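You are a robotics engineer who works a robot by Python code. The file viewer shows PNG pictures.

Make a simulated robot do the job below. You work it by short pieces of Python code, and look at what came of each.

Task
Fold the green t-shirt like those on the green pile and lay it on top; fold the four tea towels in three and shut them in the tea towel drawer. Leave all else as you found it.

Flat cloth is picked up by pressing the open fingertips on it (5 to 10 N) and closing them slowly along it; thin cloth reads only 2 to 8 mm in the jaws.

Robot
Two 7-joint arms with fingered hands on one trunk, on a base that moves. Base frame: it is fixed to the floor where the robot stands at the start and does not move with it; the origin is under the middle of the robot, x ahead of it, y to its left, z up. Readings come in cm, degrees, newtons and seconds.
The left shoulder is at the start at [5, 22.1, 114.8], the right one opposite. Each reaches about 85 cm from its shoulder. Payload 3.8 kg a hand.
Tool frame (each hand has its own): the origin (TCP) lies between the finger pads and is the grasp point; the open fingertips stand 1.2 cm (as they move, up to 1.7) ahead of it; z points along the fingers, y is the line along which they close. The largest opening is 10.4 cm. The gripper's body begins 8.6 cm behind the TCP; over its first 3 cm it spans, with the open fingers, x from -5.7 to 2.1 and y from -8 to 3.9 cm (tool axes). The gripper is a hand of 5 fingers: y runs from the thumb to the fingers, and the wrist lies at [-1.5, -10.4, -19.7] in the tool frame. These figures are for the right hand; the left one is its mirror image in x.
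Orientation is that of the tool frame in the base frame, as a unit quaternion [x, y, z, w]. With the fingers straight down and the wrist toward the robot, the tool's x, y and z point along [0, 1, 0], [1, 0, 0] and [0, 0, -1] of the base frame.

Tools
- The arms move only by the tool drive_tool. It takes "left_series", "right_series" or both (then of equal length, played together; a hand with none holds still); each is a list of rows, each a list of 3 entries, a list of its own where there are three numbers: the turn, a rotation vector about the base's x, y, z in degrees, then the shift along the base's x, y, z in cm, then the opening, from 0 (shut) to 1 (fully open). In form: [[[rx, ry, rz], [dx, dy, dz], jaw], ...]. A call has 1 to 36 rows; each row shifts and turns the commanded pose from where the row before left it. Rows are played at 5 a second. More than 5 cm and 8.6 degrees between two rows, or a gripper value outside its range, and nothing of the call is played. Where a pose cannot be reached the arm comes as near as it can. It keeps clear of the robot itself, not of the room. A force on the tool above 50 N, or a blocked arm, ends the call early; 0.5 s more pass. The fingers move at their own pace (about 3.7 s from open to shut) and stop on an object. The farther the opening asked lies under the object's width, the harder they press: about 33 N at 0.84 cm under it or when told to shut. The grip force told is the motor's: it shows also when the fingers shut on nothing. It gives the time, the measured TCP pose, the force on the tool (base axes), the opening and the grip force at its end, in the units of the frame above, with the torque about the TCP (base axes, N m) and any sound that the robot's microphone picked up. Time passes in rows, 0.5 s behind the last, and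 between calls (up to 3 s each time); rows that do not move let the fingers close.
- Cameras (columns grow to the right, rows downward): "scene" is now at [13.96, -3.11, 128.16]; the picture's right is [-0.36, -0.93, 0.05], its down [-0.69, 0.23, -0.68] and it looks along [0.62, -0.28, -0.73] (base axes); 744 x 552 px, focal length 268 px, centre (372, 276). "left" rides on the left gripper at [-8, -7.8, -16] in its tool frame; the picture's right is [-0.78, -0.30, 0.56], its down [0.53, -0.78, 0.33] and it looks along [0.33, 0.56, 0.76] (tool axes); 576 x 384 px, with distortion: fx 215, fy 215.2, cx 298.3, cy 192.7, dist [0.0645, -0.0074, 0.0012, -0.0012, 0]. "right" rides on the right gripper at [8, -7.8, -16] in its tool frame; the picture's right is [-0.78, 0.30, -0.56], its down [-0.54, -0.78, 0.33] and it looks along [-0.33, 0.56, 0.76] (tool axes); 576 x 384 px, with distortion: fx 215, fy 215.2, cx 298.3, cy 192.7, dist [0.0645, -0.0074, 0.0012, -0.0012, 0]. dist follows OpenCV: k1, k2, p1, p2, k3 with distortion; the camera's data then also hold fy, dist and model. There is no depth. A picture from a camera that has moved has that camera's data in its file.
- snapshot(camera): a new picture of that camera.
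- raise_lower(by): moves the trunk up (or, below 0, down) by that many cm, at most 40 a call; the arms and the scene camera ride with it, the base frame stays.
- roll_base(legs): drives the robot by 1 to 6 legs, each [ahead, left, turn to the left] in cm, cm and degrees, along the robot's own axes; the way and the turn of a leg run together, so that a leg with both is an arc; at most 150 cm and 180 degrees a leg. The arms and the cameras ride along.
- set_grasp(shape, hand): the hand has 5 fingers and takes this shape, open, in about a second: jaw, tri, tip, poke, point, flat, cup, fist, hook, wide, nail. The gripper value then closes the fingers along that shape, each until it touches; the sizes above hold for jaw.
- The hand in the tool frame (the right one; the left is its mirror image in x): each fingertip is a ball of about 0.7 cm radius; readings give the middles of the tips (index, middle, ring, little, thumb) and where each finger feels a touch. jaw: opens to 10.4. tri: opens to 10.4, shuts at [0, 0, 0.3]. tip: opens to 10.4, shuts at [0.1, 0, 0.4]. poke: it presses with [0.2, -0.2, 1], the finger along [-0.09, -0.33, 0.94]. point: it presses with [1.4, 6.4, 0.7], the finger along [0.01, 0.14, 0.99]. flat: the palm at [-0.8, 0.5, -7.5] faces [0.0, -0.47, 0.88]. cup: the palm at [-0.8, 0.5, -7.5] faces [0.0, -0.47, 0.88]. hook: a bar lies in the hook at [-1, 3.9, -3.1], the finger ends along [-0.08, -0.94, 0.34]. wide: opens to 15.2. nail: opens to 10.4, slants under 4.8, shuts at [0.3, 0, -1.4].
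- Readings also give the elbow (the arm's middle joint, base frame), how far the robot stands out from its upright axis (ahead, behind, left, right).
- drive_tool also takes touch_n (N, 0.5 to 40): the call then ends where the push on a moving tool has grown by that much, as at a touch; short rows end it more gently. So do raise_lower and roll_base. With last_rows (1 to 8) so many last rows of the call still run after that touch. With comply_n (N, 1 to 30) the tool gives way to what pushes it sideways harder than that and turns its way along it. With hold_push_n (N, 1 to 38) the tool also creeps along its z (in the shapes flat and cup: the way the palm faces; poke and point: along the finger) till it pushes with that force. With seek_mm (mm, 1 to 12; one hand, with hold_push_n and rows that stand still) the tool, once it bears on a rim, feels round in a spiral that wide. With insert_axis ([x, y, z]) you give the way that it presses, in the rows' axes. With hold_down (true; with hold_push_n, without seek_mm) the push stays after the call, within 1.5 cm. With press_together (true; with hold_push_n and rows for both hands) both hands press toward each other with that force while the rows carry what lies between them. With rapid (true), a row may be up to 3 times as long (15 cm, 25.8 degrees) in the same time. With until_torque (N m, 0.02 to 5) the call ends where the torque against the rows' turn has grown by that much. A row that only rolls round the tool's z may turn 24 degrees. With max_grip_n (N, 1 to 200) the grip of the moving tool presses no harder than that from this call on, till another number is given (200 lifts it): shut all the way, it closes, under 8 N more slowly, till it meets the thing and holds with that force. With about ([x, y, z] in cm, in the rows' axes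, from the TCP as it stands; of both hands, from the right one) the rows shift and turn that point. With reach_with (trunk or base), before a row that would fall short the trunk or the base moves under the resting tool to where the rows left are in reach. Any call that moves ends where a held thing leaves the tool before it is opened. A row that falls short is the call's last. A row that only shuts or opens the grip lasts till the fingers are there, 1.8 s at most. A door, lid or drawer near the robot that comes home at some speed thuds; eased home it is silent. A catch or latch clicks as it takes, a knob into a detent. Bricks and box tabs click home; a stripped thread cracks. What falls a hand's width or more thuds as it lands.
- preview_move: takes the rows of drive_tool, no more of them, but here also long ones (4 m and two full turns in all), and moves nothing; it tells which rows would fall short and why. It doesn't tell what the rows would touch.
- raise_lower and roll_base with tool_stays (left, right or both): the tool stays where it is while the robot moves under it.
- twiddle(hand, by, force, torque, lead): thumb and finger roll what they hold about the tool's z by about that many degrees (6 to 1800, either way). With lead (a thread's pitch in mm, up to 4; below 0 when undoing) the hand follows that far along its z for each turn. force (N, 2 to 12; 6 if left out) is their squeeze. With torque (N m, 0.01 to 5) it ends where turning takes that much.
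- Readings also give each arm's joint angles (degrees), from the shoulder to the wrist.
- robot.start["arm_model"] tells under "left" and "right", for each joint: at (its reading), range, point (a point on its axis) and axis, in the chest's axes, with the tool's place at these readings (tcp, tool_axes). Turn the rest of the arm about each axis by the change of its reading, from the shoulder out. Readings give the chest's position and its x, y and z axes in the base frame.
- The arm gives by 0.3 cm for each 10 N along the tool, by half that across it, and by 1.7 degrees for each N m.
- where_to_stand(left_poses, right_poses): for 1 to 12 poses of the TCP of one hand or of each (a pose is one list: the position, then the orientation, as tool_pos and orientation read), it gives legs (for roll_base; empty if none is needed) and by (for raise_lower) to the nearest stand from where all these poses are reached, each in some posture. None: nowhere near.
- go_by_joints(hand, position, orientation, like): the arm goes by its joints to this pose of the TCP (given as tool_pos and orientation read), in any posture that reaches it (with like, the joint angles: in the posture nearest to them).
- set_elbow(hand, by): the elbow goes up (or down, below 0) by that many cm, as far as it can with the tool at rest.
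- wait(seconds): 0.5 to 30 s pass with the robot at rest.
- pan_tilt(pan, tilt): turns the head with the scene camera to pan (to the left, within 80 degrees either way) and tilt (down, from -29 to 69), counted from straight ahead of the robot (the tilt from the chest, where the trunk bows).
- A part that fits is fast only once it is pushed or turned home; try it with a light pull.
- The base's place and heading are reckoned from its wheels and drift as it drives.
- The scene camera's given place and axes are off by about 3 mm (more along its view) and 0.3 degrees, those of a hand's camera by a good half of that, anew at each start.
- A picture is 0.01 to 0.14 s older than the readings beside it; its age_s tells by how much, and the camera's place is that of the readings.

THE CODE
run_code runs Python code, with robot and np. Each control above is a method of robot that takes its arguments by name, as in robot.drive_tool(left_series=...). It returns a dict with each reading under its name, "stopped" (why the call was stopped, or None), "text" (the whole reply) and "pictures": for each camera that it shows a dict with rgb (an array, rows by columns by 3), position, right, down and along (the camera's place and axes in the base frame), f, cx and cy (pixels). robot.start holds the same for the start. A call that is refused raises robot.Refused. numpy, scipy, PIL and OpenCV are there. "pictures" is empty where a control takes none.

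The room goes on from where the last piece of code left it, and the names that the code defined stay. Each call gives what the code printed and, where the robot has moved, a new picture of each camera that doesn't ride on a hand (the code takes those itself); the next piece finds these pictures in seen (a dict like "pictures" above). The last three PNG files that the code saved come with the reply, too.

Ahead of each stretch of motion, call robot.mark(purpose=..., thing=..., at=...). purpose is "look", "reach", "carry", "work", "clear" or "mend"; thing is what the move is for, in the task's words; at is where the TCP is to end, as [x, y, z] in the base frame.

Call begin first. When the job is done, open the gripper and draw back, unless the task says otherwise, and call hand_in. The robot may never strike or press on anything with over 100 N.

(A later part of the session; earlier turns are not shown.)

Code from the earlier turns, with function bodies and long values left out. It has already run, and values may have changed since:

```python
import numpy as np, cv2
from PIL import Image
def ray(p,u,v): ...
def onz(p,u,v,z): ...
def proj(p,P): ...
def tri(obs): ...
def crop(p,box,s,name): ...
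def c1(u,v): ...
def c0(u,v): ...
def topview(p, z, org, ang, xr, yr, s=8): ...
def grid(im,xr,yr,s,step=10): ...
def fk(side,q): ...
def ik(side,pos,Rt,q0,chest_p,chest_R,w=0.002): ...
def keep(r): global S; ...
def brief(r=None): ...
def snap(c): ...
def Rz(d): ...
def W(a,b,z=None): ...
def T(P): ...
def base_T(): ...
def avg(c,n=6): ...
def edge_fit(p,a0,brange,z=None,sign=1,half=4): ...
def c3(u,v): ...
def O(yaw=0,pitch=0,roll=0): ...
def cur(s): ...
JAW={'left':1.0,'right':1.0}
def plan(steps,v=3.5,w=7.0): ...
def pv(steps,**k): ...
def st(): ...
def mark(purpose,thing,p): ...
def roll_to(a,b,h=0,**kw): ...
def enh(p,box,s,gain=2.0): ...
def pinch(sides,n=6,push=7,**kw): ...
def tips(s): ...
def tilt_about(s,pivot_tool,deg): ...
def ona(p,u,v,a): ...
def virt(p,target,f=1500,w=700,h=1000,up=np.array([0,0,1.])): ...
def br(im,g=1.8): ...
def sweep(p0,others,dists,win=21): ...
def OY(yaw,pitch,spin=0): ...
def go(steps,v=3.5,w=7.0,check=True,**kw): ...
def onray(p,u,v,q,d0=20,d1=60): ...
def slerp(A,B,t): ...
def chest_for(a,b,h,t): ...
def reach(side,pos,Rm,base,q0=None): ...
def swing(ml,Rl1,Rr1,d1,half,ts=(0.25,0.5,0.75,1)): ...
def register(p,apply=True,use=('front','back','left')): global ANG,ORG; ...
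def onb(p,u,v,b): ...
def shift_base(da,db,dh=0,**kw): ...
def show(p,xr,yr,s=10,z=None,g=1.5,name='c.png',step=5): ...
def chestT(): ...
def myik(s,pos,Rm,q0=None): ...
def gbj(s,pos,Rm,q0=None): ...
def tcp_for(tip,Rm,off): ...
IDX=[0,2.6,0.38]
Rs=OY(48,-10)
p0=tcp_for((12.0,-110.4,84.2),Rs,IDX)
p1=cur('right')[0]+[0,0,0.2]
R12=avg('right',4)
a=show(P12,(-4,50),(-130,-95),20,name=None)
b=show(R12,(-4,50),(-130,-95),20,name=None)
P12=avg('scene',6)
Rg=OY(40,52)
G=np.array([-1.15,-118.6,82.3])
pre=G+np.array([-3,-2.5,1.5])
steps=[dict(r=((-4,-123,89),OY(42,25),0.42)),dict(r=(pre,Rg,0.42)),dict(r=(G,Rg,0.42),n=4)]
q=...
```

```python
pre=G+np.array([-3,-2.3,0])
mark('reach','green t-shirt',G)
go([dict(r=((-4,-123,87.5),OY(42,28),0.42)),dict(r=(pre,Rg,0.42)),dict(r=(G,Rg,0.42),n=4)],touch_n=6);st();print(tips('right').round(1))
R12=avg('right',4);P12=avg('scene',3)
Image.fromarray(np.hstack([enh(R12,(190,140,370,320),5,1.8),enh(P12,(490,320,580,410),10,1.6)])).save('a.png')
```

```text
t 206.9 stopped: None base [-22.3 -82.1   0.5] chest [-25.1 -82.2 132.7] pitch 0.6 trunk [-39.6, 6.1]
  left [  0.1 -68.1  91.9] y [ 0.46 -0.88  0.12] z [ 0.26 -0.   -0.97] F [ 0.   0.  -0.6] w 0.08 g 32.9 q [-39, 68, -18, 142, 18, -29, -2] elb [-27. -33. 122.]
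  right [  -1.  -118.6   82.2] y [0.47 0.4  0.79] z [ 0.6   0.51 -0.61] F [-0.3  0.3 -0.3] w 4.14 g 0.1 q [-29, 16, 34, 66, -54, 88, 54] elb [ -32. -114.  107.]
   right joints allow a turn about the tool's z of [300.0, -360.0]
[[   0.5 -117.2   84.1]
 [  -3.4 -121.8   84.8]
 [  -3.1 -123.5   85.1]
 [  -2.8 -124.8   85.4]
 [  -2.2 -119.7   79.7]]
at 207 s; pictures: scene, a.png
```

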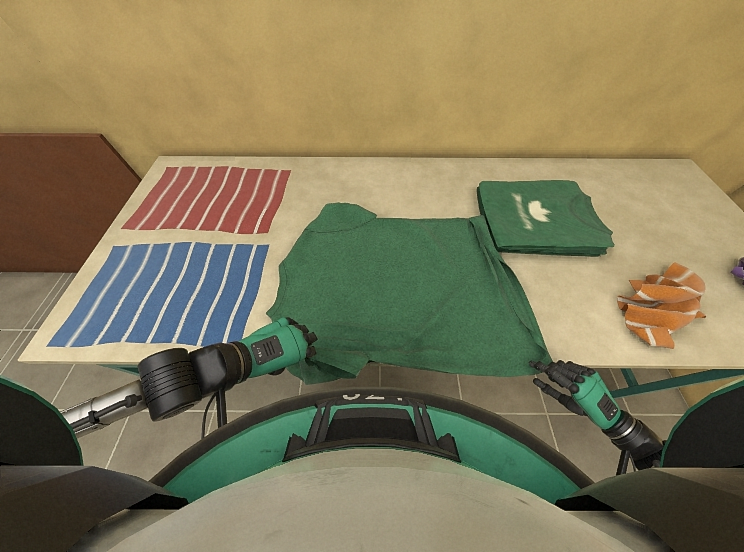

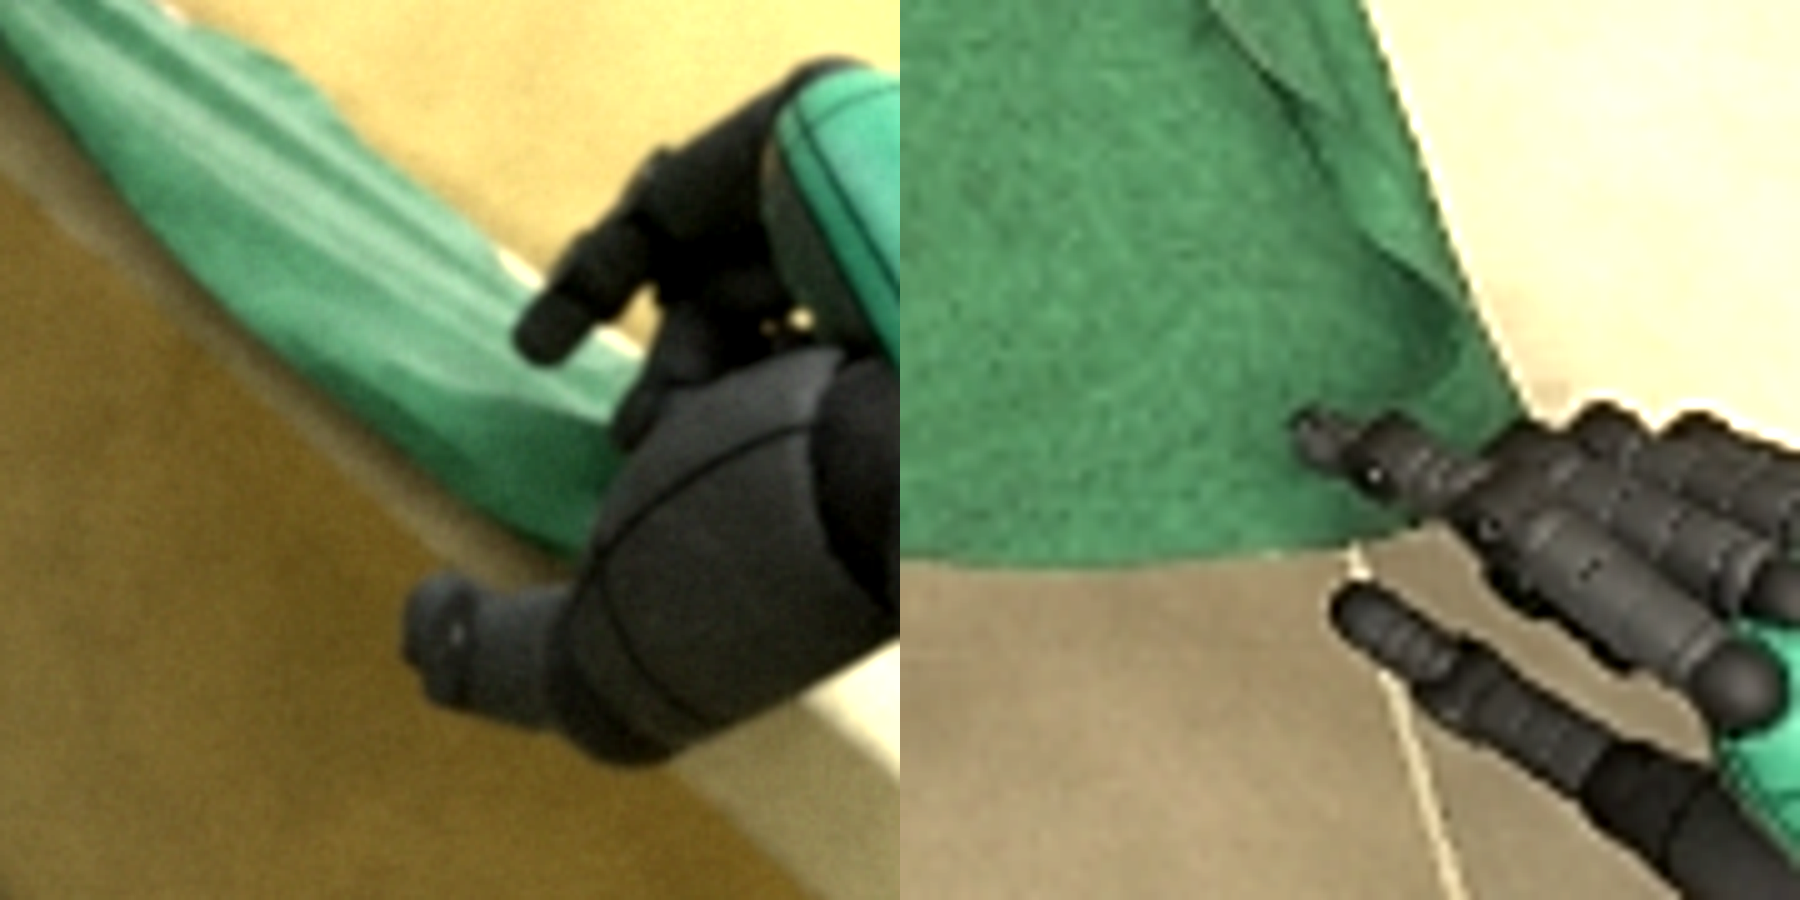

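```python
o,d=ray(P12,490+(1350-900)/10,320+548/10)
for z in (82,81.5,81,80.5,80,79.5):
    P=o+d*(z-o[2])/d[2]; print(T(P).round(1),((proj(R12,P)[0]-[190,140])*5).round())
print('thumb in scene',(proj(P12,W(*tips('right')[4]))[0]-[490,320])*10+[900,0],'index',(proj(P12,W(*tips('right')[0]))[0]-[490,320])*10+[900,0])
print('thumb in hand cam',(proj(R12,W(*tips('right')[4]))[0]-[190,140])*5)
print('table edge in hand cam',[((proj(R12,W(0,b,z))[0]-[190,140])*5).round() for b,z in[(-115,81.7),(-115,79.7),(-118,81.7),(-118,79.7)]])
```

```text
[  -2.3 -118.4   82. ] [483. 468.]
[  -2.2 -118.7   81.5] [481. 503.]
[  -2.1 -119.    81. ] [479. 538.]
[  -2.  -119.3   80.5] [476. 573.]
[  -1.9 -119.6   80. ] [474. 608.]
[  -1.8 -119.9   79.5] [472. 644.]
thumb in scene [1353.84863211  567.74684807] index [1307.38589926  395.48031516]
thumb in hand cam [461.06749873 630.46063564]
table edge in hand cam [array([388., 376.]), array([331., 458.]), array([500., 468.]), array([439., 555.])]
at 207 s; pictures: none, as the robot has not moved
```

```python
p,_=cur('right')
go([dict(r=(p+[0.45,0,-0.1],None,0.3),n=3),dict(r=(p+[0.4,0,0.4],None,0.15),n=3),dict(r=(p+[0.5,0,0.9],None,0),n=5)],max_grip_n=18);st();print(tips('right').round(1))
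R12=avg('right',4);P12=avg('scene',3)
Image.fromarray(np.hstack([enh(R12,(190,140,370,320),5,1.8),enh(P12,(490,320,580,410),10,1.6)])).save('a.png')
```

```text
t 209.6 stopped: None base [-22.3 -82.1   0.5] chest [-25.1 -82.2 132.7] pitch 0.6 trunk [-39.6, 6.1]
  left [  0.1 -68.1  91.9] y [ 0.46 -0.88  0.12] z [ 0.26 -0.   -0.97] F [ 0.1 -0.3 -0.7] w 0.08 g 32.6 q [-39, 68, -18, 142, 18, -29, -2] elb [-27. -33. 122.]
  right [  -0.6 -118.6   83.2] y [0.47 0.4  0.79] z [ 0.6   0.51 -0.61] F [-0.6  0.5 -0.6] w 0.53 g 18.6 q [-30, 16, 34, 69, -54, 87, 56] elb [ -33. -114.  108.]
   right joints allow a turn about the tool's z of [110.0, -360.0]
[[-7.000e-01 -1.180e+02  8.330e+01]
 [-3.700e+00 -1.223e+02  8.660e+01]
 [-3.100e+00 -1.240e+02  8.660e+01]
 [-2.600e+00 -1.252e+02  8.710e+01]
 [-1.000e-01 -1.193e+02  8.350e+01]]
at 210 s; pictures: scene, a.png
```

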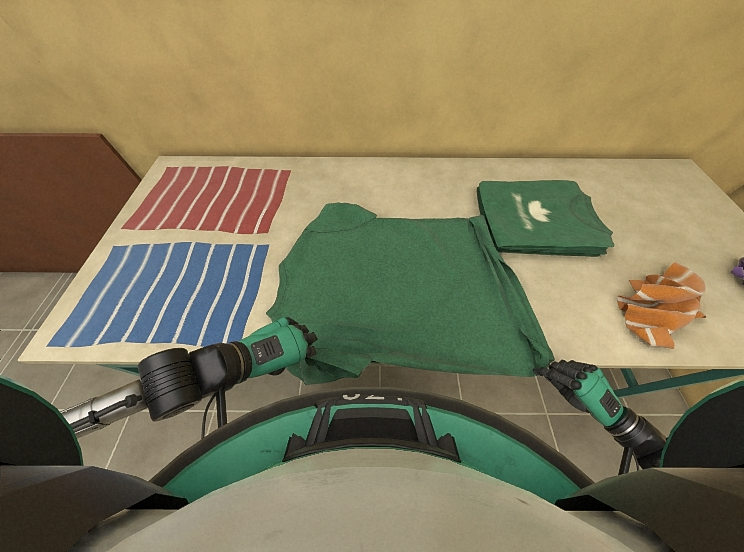

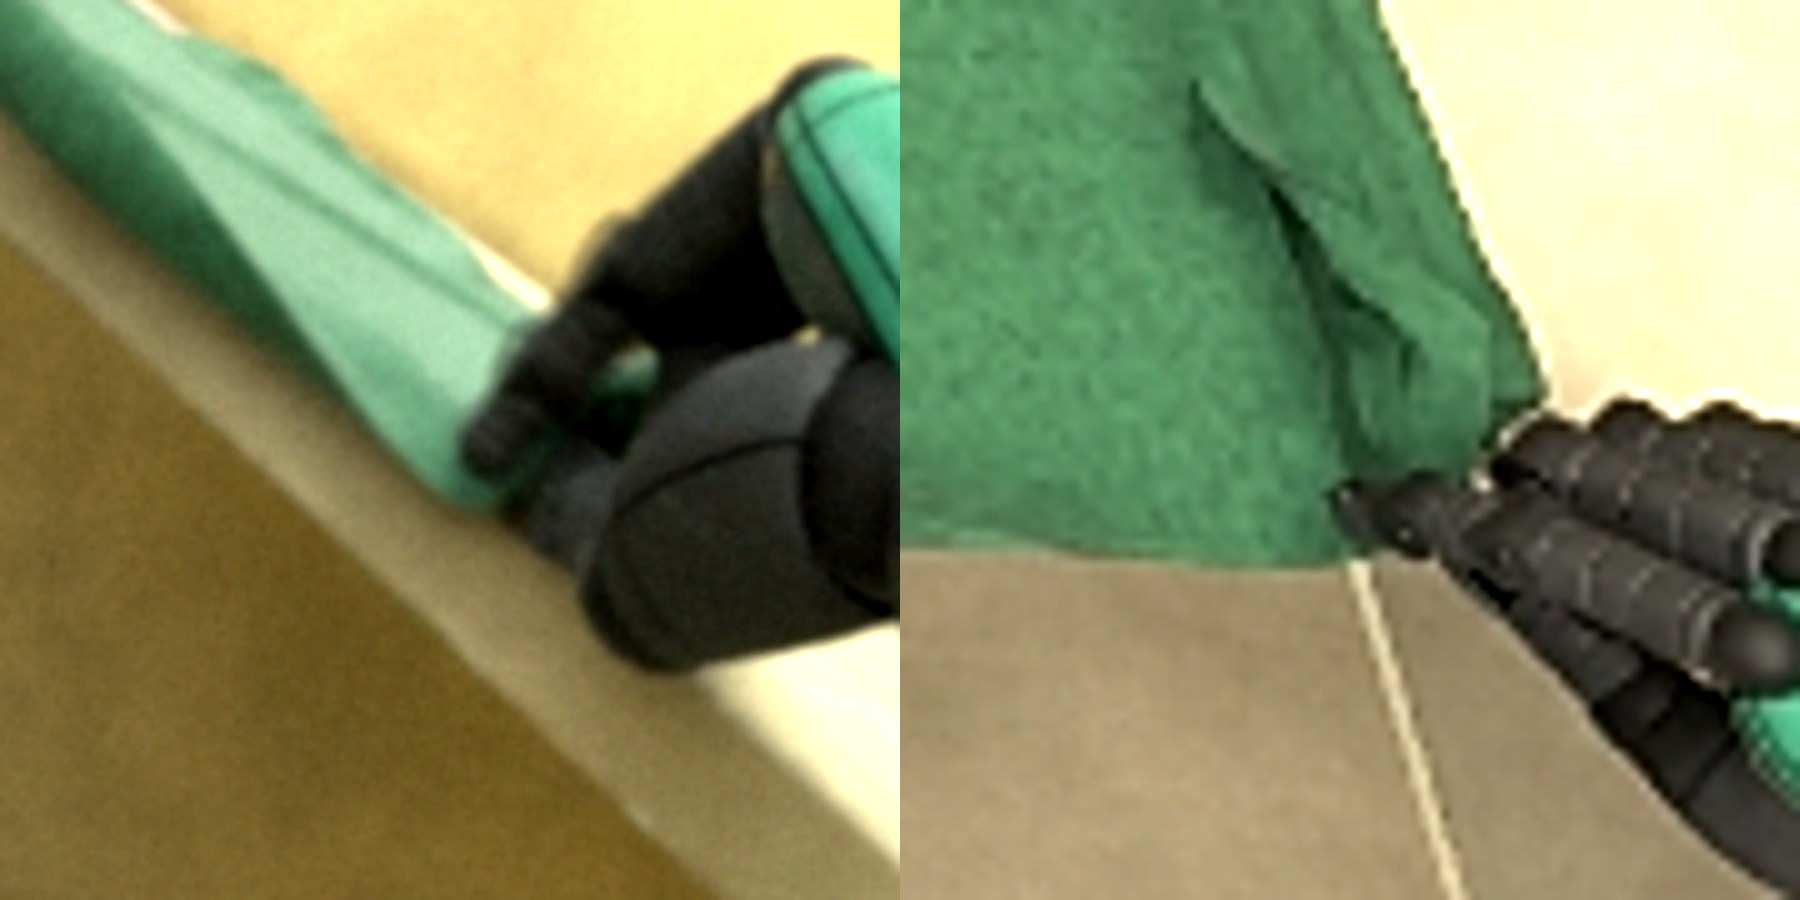

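```python
steps=[dict(l=((1.5,-70,97),O(-60,10),0),r=((1.8,-118.8,87.2),OY(40,40),0),v=1.6),
       dict(l=((8,-70.5,98.5),O(-55,5),0),r=((7,-118.8,89.3),OY(38,25),0),v=1.6),
       dict(l=((19,-70.5,92.5),O(-50,0),0),r=((12.8,-118.8,87.3),OY(36,10),0),v=1.8)]
mark('work','green t-shirt',(15.3,-118.8,84.5))
go(steps);st()
P13=avg('scene',4);L13=avg('left',3);R13=avg('right',3)
show(P13,(-10,56),(-130,-45),16,g=1.6)
Image.fromarray(br(np.hstack([L13['rgb'],R13['rgb']]),1.5)).resize((1728,576),Image.LANCZOS).save('a.png')
```

```text
Traceback (most recent call last):
  File "code74", line 6, in <module>
    go(steps);st()
    ~~^^^^^^^
  File "code33", line 10, in go
    if 'every row is in reach' not in t: raise RuntimeError(t[:700])
                                         ^^^^^^^^^^^^^^^^^^^^^^^^^^^
RuntimeError: left hand would fall short: row 1, 2, 3, 4 (row 1: joint 4 at its end (1 is at the shoulder); short by 0.6 cm and 0.0 degrees; another posture of the arm reaches the last pose; with reach_with the robot looks for a place from which the rows are in reach)
left fingertips at the last pose, as now bent (base frame): [[78.0, -84.2, 92.0], [79.0, -82.6, 92.4], [80.3, -81.5, 92.5], [81.6, -80.8, 93.7], [77.7, -82.9, 92.5]]
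right fingertips at the last pose, as now bent (base frame): [[66.8, -130.0, 87.2], [66.2, -131.6, 93.1], [66.8, -133.2, 93.7], [67.3, -134.3, 94.1], [67.5, -131.1, 87.5]]
at 210 s; pictures: scene
```

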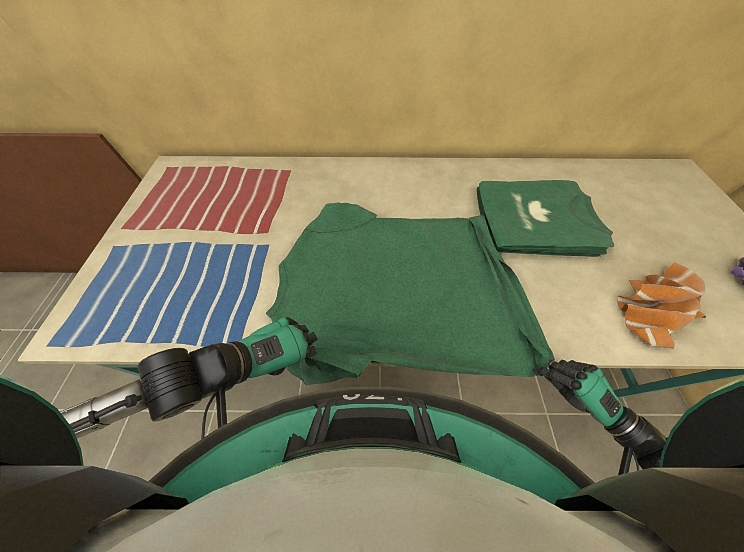

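```python
steps=[dict(l=((5,-70,96),O(-62,15),0),r=((1.8,-118.8,87.2),OY(40,40),0),v=1.6),
       dict(l=((11,-70.5,97.5),O(-58,10),0),r=((7,-118.8,89.3),OY(38,25),0),v=1.6),
       dict(l=((19.5,-70.5,92.5),O(-50,0),0),r=((12.8,-118.8,87.3),OY(36,10),0),v=1.8)]
go(steps);st()
P13=avg('scene',4);L13=avg('left',3);R13=avg('right',3)
show(P13,(-10,56),(-130,-45),16,g=1.6)
Image.fromarray(br(np.hstack([L13['rgb'],R13['rgb']]),1.5)).resize((1728,576),Image.LANCZOS).save('a.png')
```

```text
t 213.8 stopped: None base [-22.3 -82.1   0.5] chest [-25.1 -82.2 132.6] pitch 0.6 trunk [-39.6, 6.1]
  left [ 19.5 -70.5  92.5] y [ 0.65 -0.76  0.01] z [ 0. -0. -1.] F [-0.1 -0.2 -0.6] w 0.08 g 33.0 q [16, 40, -35, 110, 50, -60, -12] elb [-13. -42. 111.]
  right [  12.8 -118.8   87.3] y [0.8  0.58 0.18] z [ 0.15  0.1  -0.98] F [ 0.   0.9 -0.3] w 0.35 g 17.9 q [-30, 40, 17, 103, -98, 48, 122] elb [ -29. -124.  112.]
   left joints allow a turn about the tool's z of [180.0, -130.0]
   right joints allow a turn about the tool's z of [50.0, -260.0]
at 214 s; pictures: scene, c.png, a.png
```

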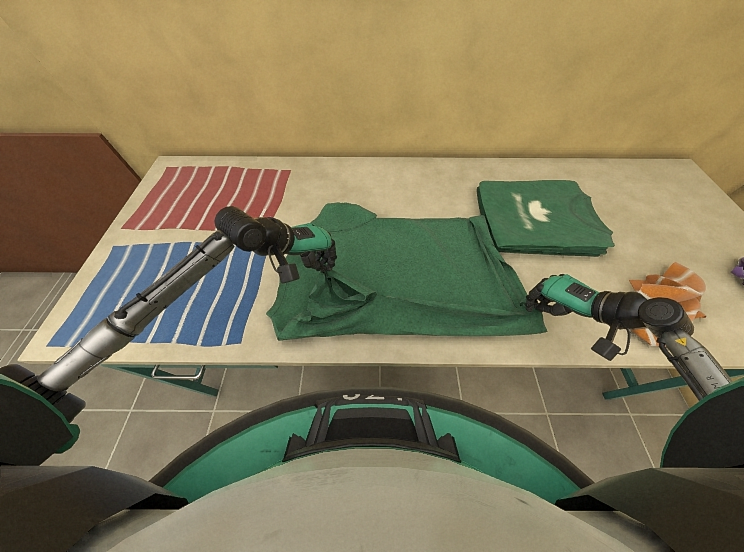

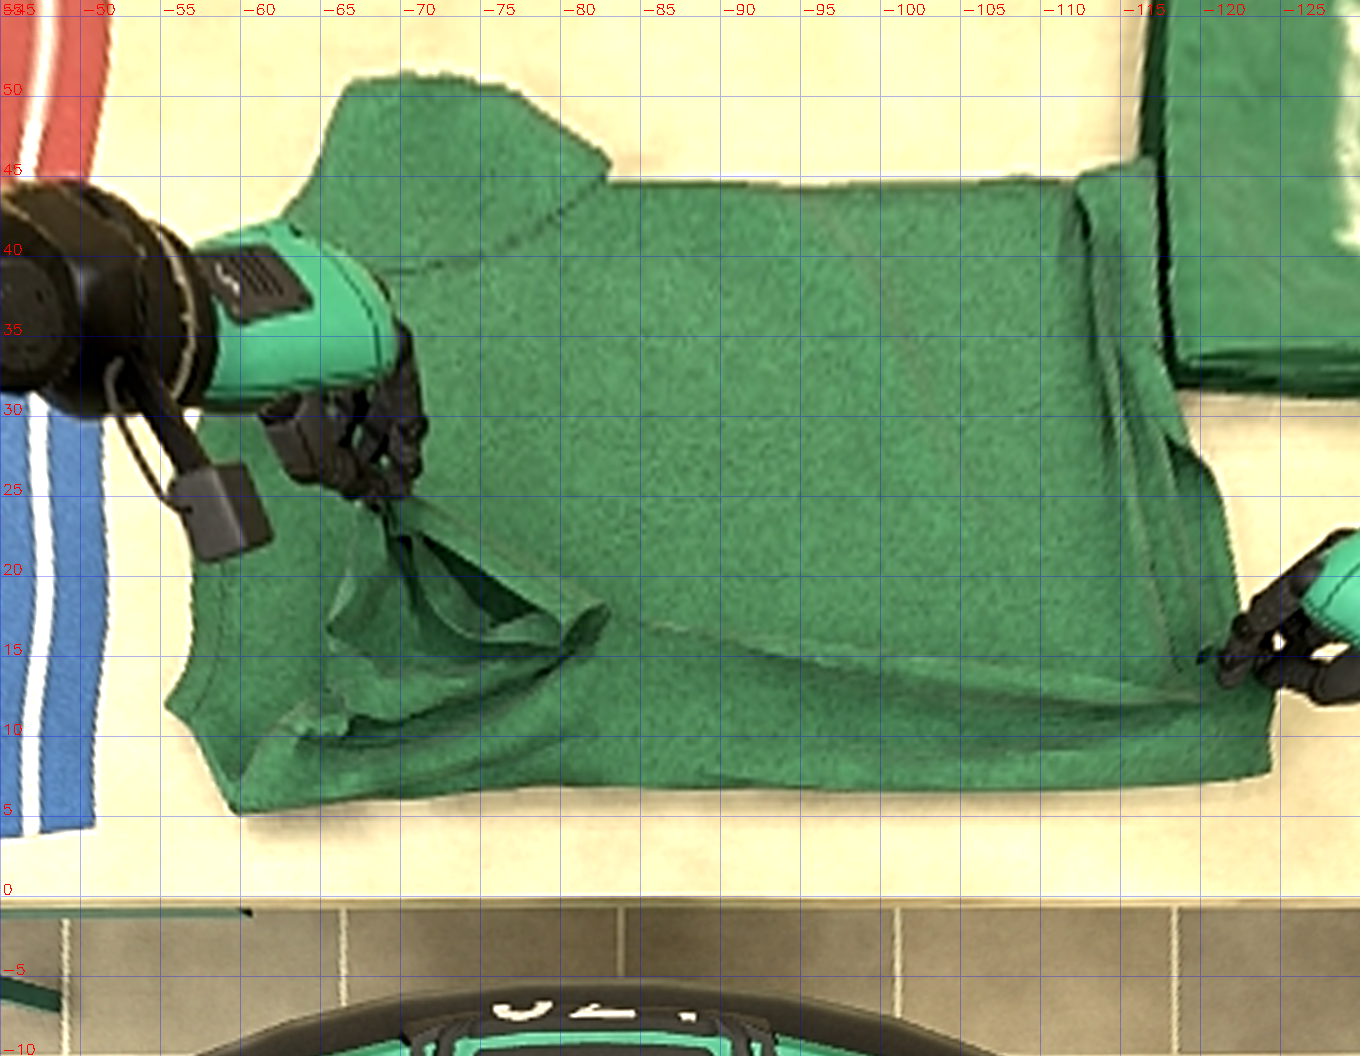

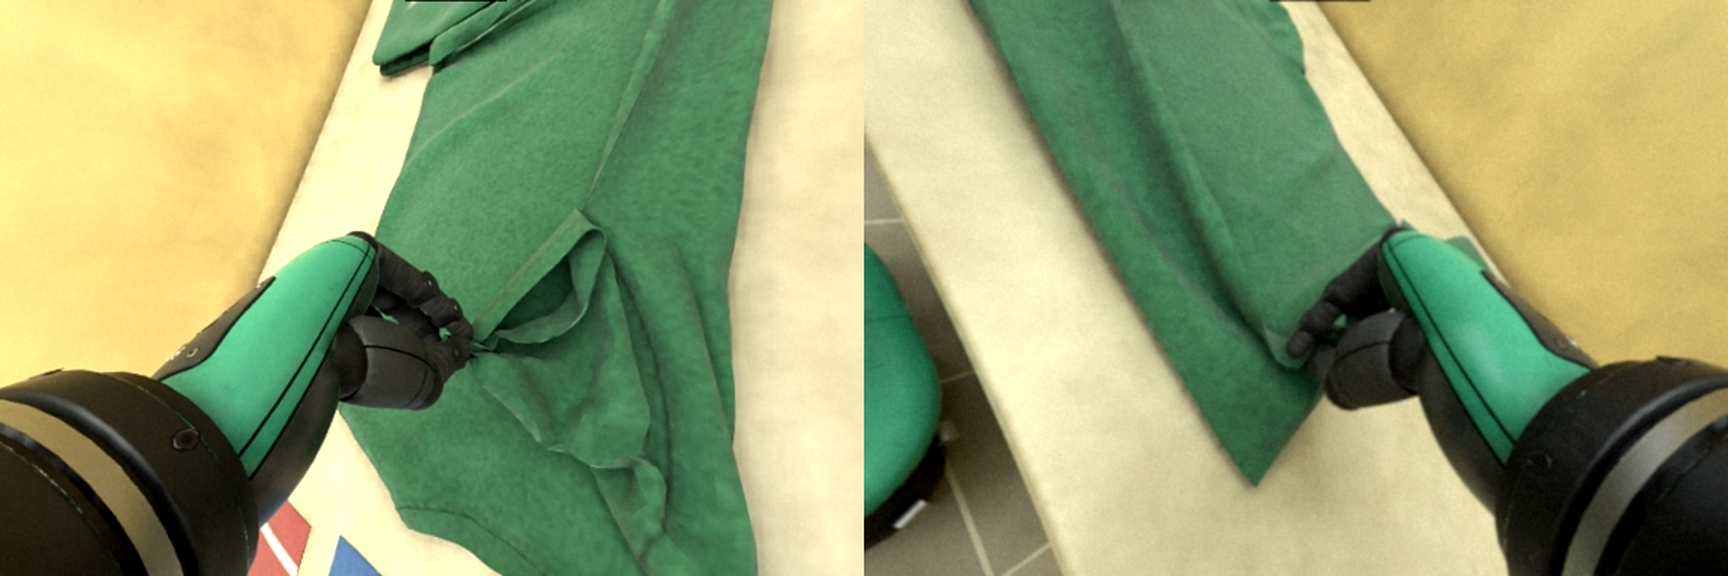

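```python
go([dict(l=((26,-74,87),O(-45,-5),0),r=((15.6,-119.2,84.6),OY(36,0),0),v=1.4)]);st()
P13=avg('scene',4);L13=avg('left',3);R13=avg('right',3)
show(P13,(-2,56),(-130,-45),16,g=1.6)
Image.fromarray(br(np.hstack([L13['rgb'],R13['rgb']]),1.5)).resize((1728,576),Image.LANCZOS).save('a.png')
```

```text
t 216.4 stopped: None base [-22.3 -82.1   0.5] chest [-25.  -82.2 132.6] pitch 0.6 trunk [-39.6, 6.1]
  left [ 26.1 -74.   87. ] y [ 0.7  -0.71 -0.06] z [-0.09  0.01 -1.  ] F [-0.   0.1 -0.4] w 0.08 g 33.0 q [27, 25, -41, 84, 47, -59, -15] elb [ -7. -49. 109.]
  right [  15.6 -119.3   84.6] y [0.8  0.59 0.  ] z [ 0. -0. -1.] F [-0.6  1.   0. ] w 0.35 g 18.0 q [-16, 45, 5, 95, -109, 52, 133] elb [ -24. -125.  112.]
   left joints allow a turn about the tool's z of [70.0, -150.0]
   right joints allow a turn about the tool's z of [40.0, -280.0]
at 217 s; pictures: scene, c.png, a.png
```

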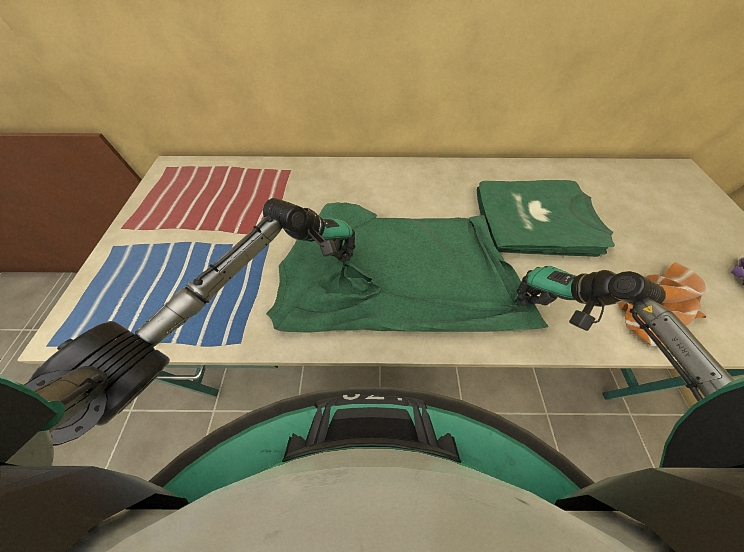

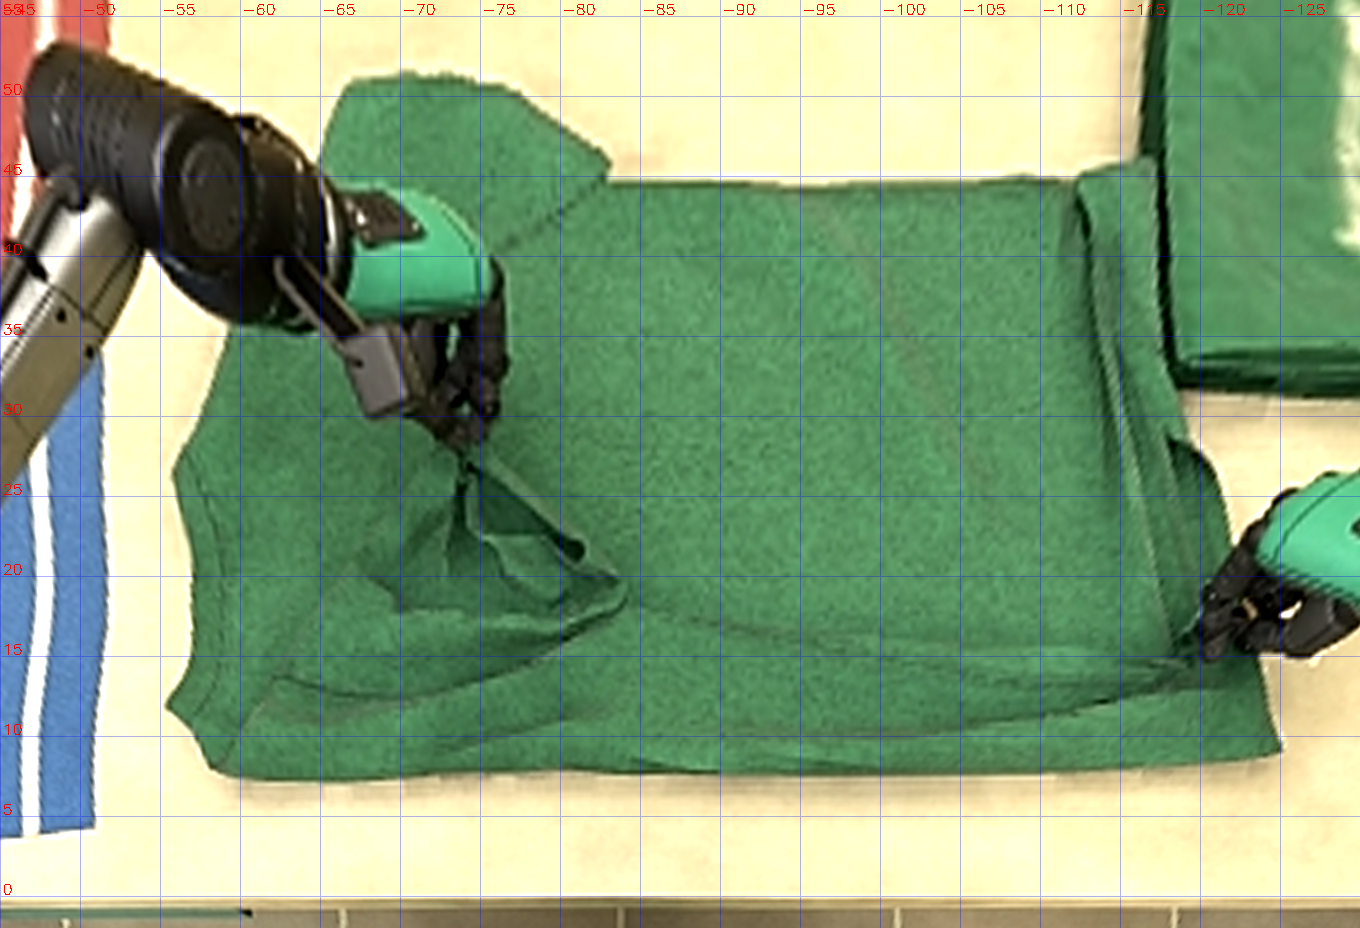

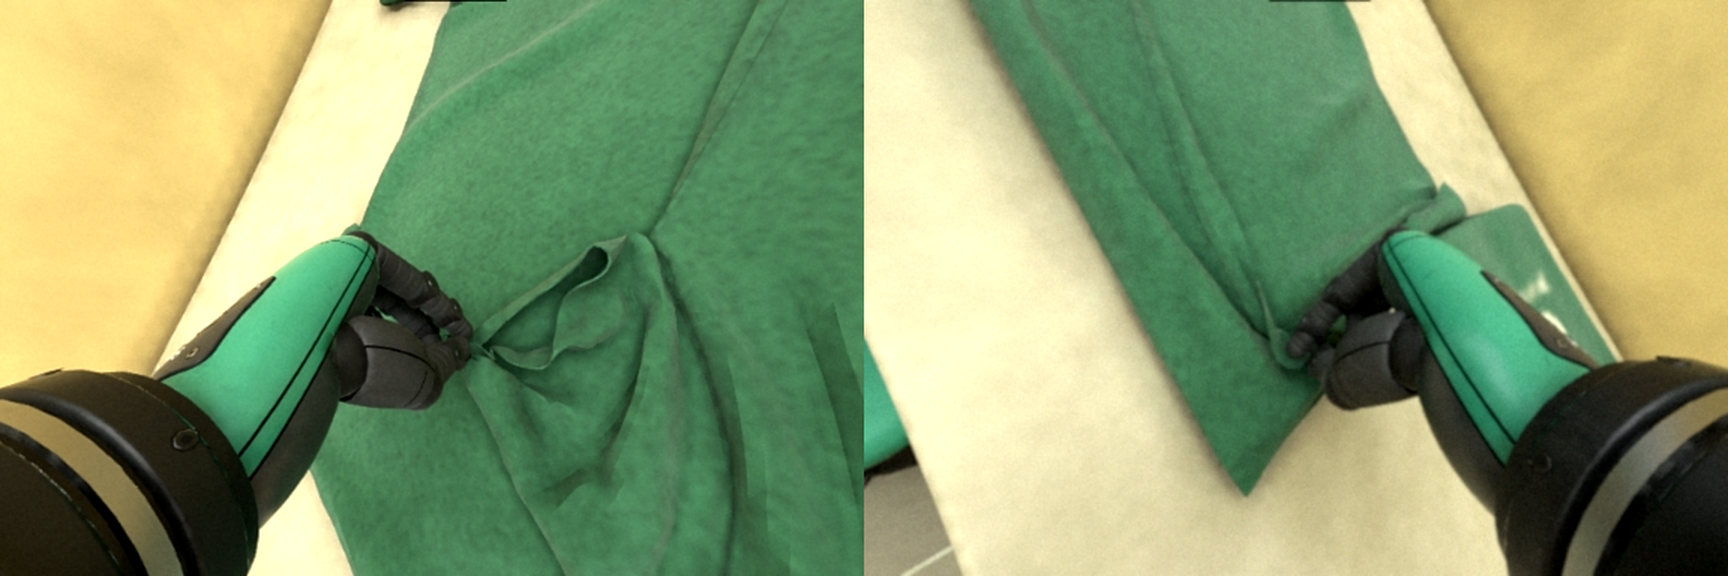

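```python
mark('clear','green t-shirt',(17,-122,94))
go([dict(l=((26.5,-74,85),None,0),r=((15.2,-119.2,84.3),None,0),n=3),dict(l=(None,None,0.3),r=(None,None,0.3),n=6),dict(l=((27.5,-74,87.5),None,0.35),r=((16,-120,87.5),None,0.35),n=3)])
keep(robot.set_grasp(shape='tip',hand='left'));JAW['left']=1.0
go([dict(l=((30,-66,96),O(-40,0),0.5),r=((20,-122,97),OY(40,0),0.45))]);st()
P13=avg('scene',5);L13=avg('left',3);R13=avg('right',3)
show(P13,(-2,56),(-130,-45),16,g=1.6)
Image.fromarray(br(np.hstack([L13['rgb'],R13['rgb']]),1.5)).resize((1728,576),Image.LANCZOS).save('a.png')
```

```text
t 222.3 stopped: None base [-22.3 -82.1   0.5] chest [-25.1 -82.2 132.6] pitch 0.6 trunk [-39.6, 6.1]
  left [ 30.  -65.9  96. ] y [ 0.77 -0.64  0.  ] z [ 0.  0. -1.] F [ 0.   0.  -0.6] w 5.36 g 5.9 q [30, 34, -32, 92, 52, -64, -14] elb [ -7. -45. 112.]
  right [  20. -122.   97.] y [0.77 0.64 0.  ] z [ 0. -0. -1.] F [-0.5  0.2 -0.1] w 4.68 g 0.0 q [-7, 55, 9, 98, -100, 65, 138] elb [ -20. -129.  116.]
   left joints allow a turn about the tool's z of [90.0, -180.0]
   right joints allow a turn about the tool's z of [50.0, -330.0]
at 222 s; pictures: scene, c.png, a.png
```

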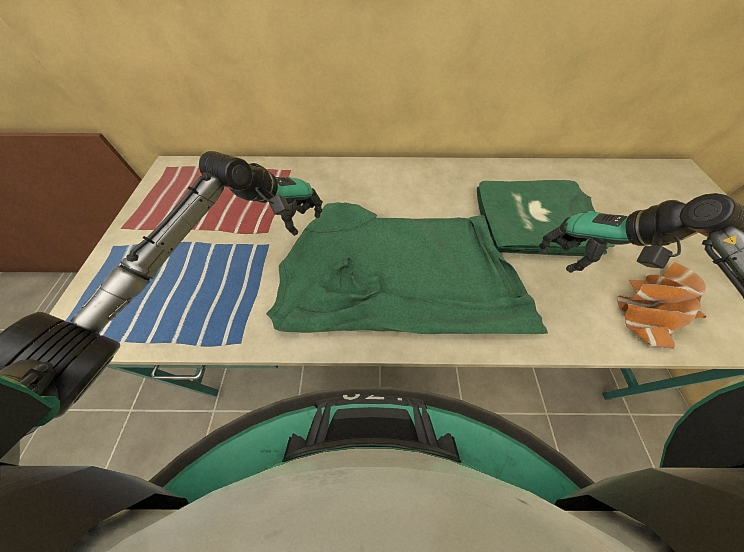

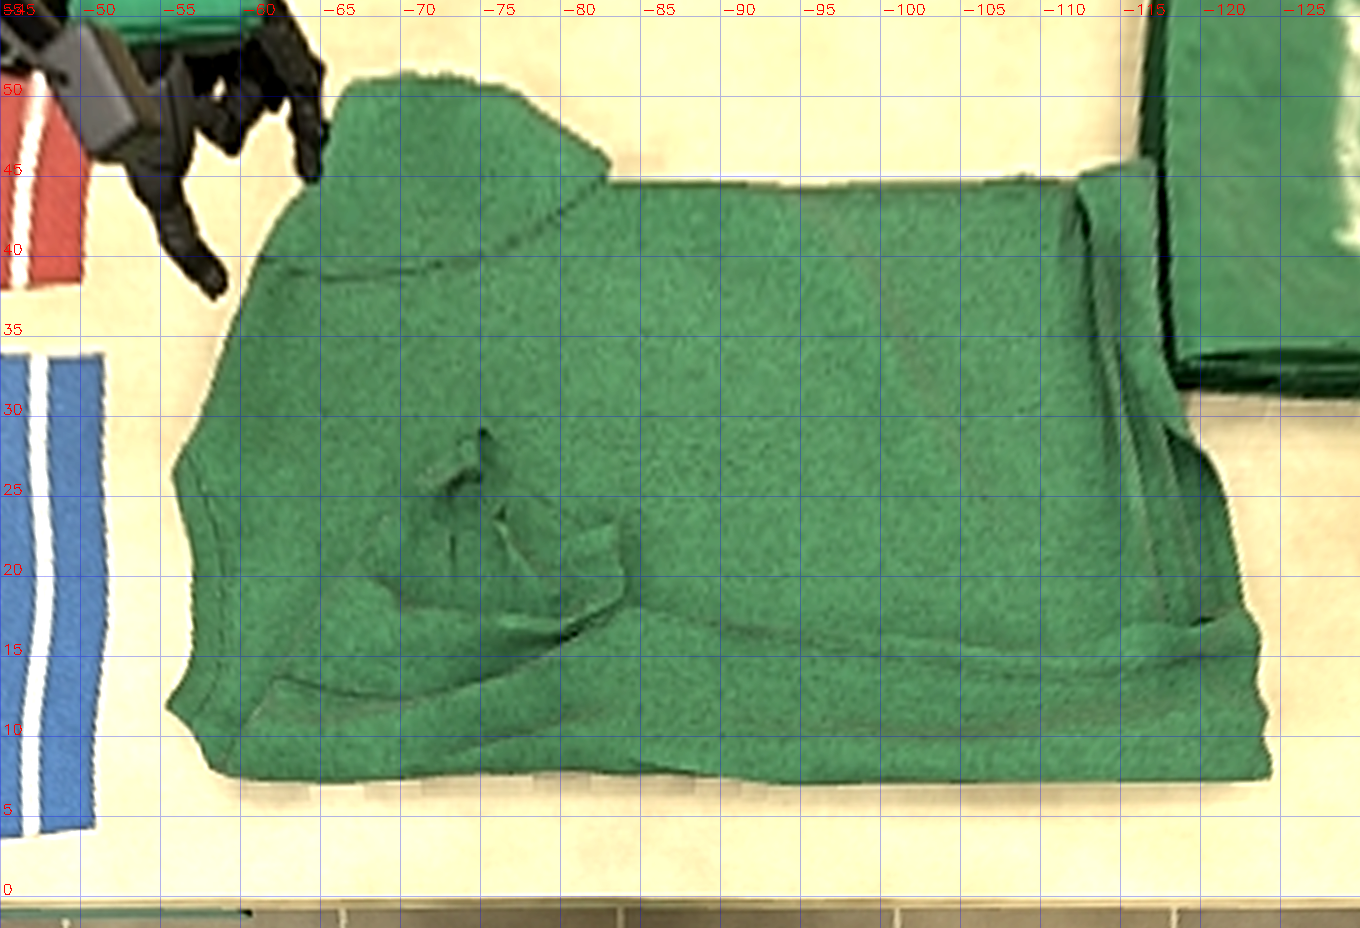

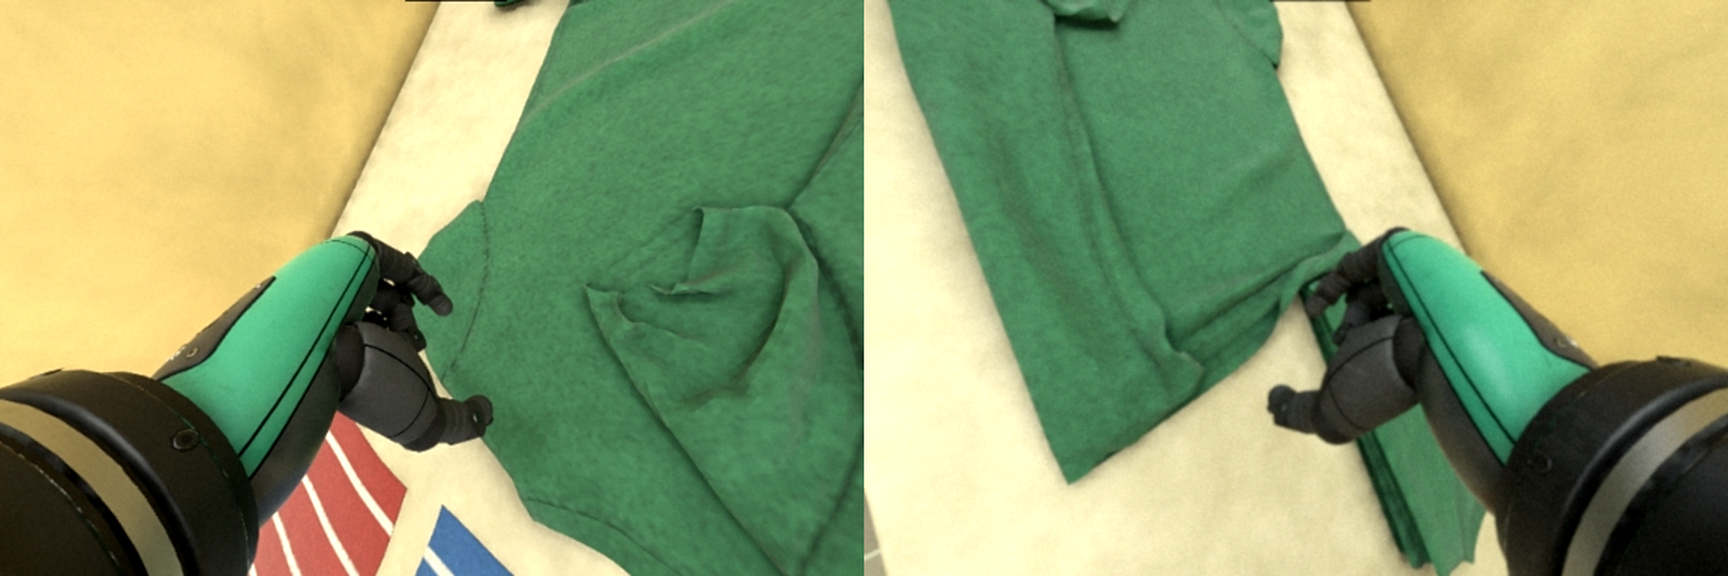

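```python
mark('reach','green t-shirt',(43,-112,94))
keep(robot.raise_lower(by=-15,tool_stays='both'))
gbj('right',(39,-112,98),OY(15,0),[45,35,-35,90,40,-65,15])
go([dict(l=((47,-70,92),OY(-10,0),0.5),r=((42,-111.5,93),OY(15,0),0.45))]);st()
keep(robot.pan_tilt(pan=0,tilt=42))
P14=avg('scene',5);L14=avg('left',5);R14=avg('right',5)
Image.fromarray(enh(L14,(180,80,460,320),5,1.7)).save('a.png')
Image.fromarray(enh(R14,(130,90,390,320),5,1.7)).save('b.png')
show(P14,(20,60),(-130,-55),20,g=1.6)
```

```text
like [ 55.  45. -26.  88.  54. -80.   4.] 0.0 elbow [   0. -124.  105.]
t 231.4 stopped: None base [-22.3 -82.1   0.5] chest [-22.  -82.1 117.4] pitch 6.7 trunk [-24.6, 21.1]
  left [ 46.9 -70.   92. ] y [ 0.98 -0.18 -0.01] z [-0.    0.01 -1.  ] F [-0.4 -0.3 -0.3] w 5.07 g 0.0 q [65, 14, -37, 64, 30, -73, 15] elb [  7. -55. 104.]
  right [  41.9 -111.4   93. ] y [0.97 0.26 0.  ] z [ 0. -0. -1.] F [-0.5  0.8  0. ] w 4.69 g 0.1 q [54, 40, -28, 80, 50, -73, 0] elb [   1. -122.  103.]
   left joints allow a turn about the tool's z of [50.0, -70.0]
   right joints allow a turn about the tool's z of [120.0, -60.0]
at 233 s; pictures: scene, a.png, b.png, c.png
```

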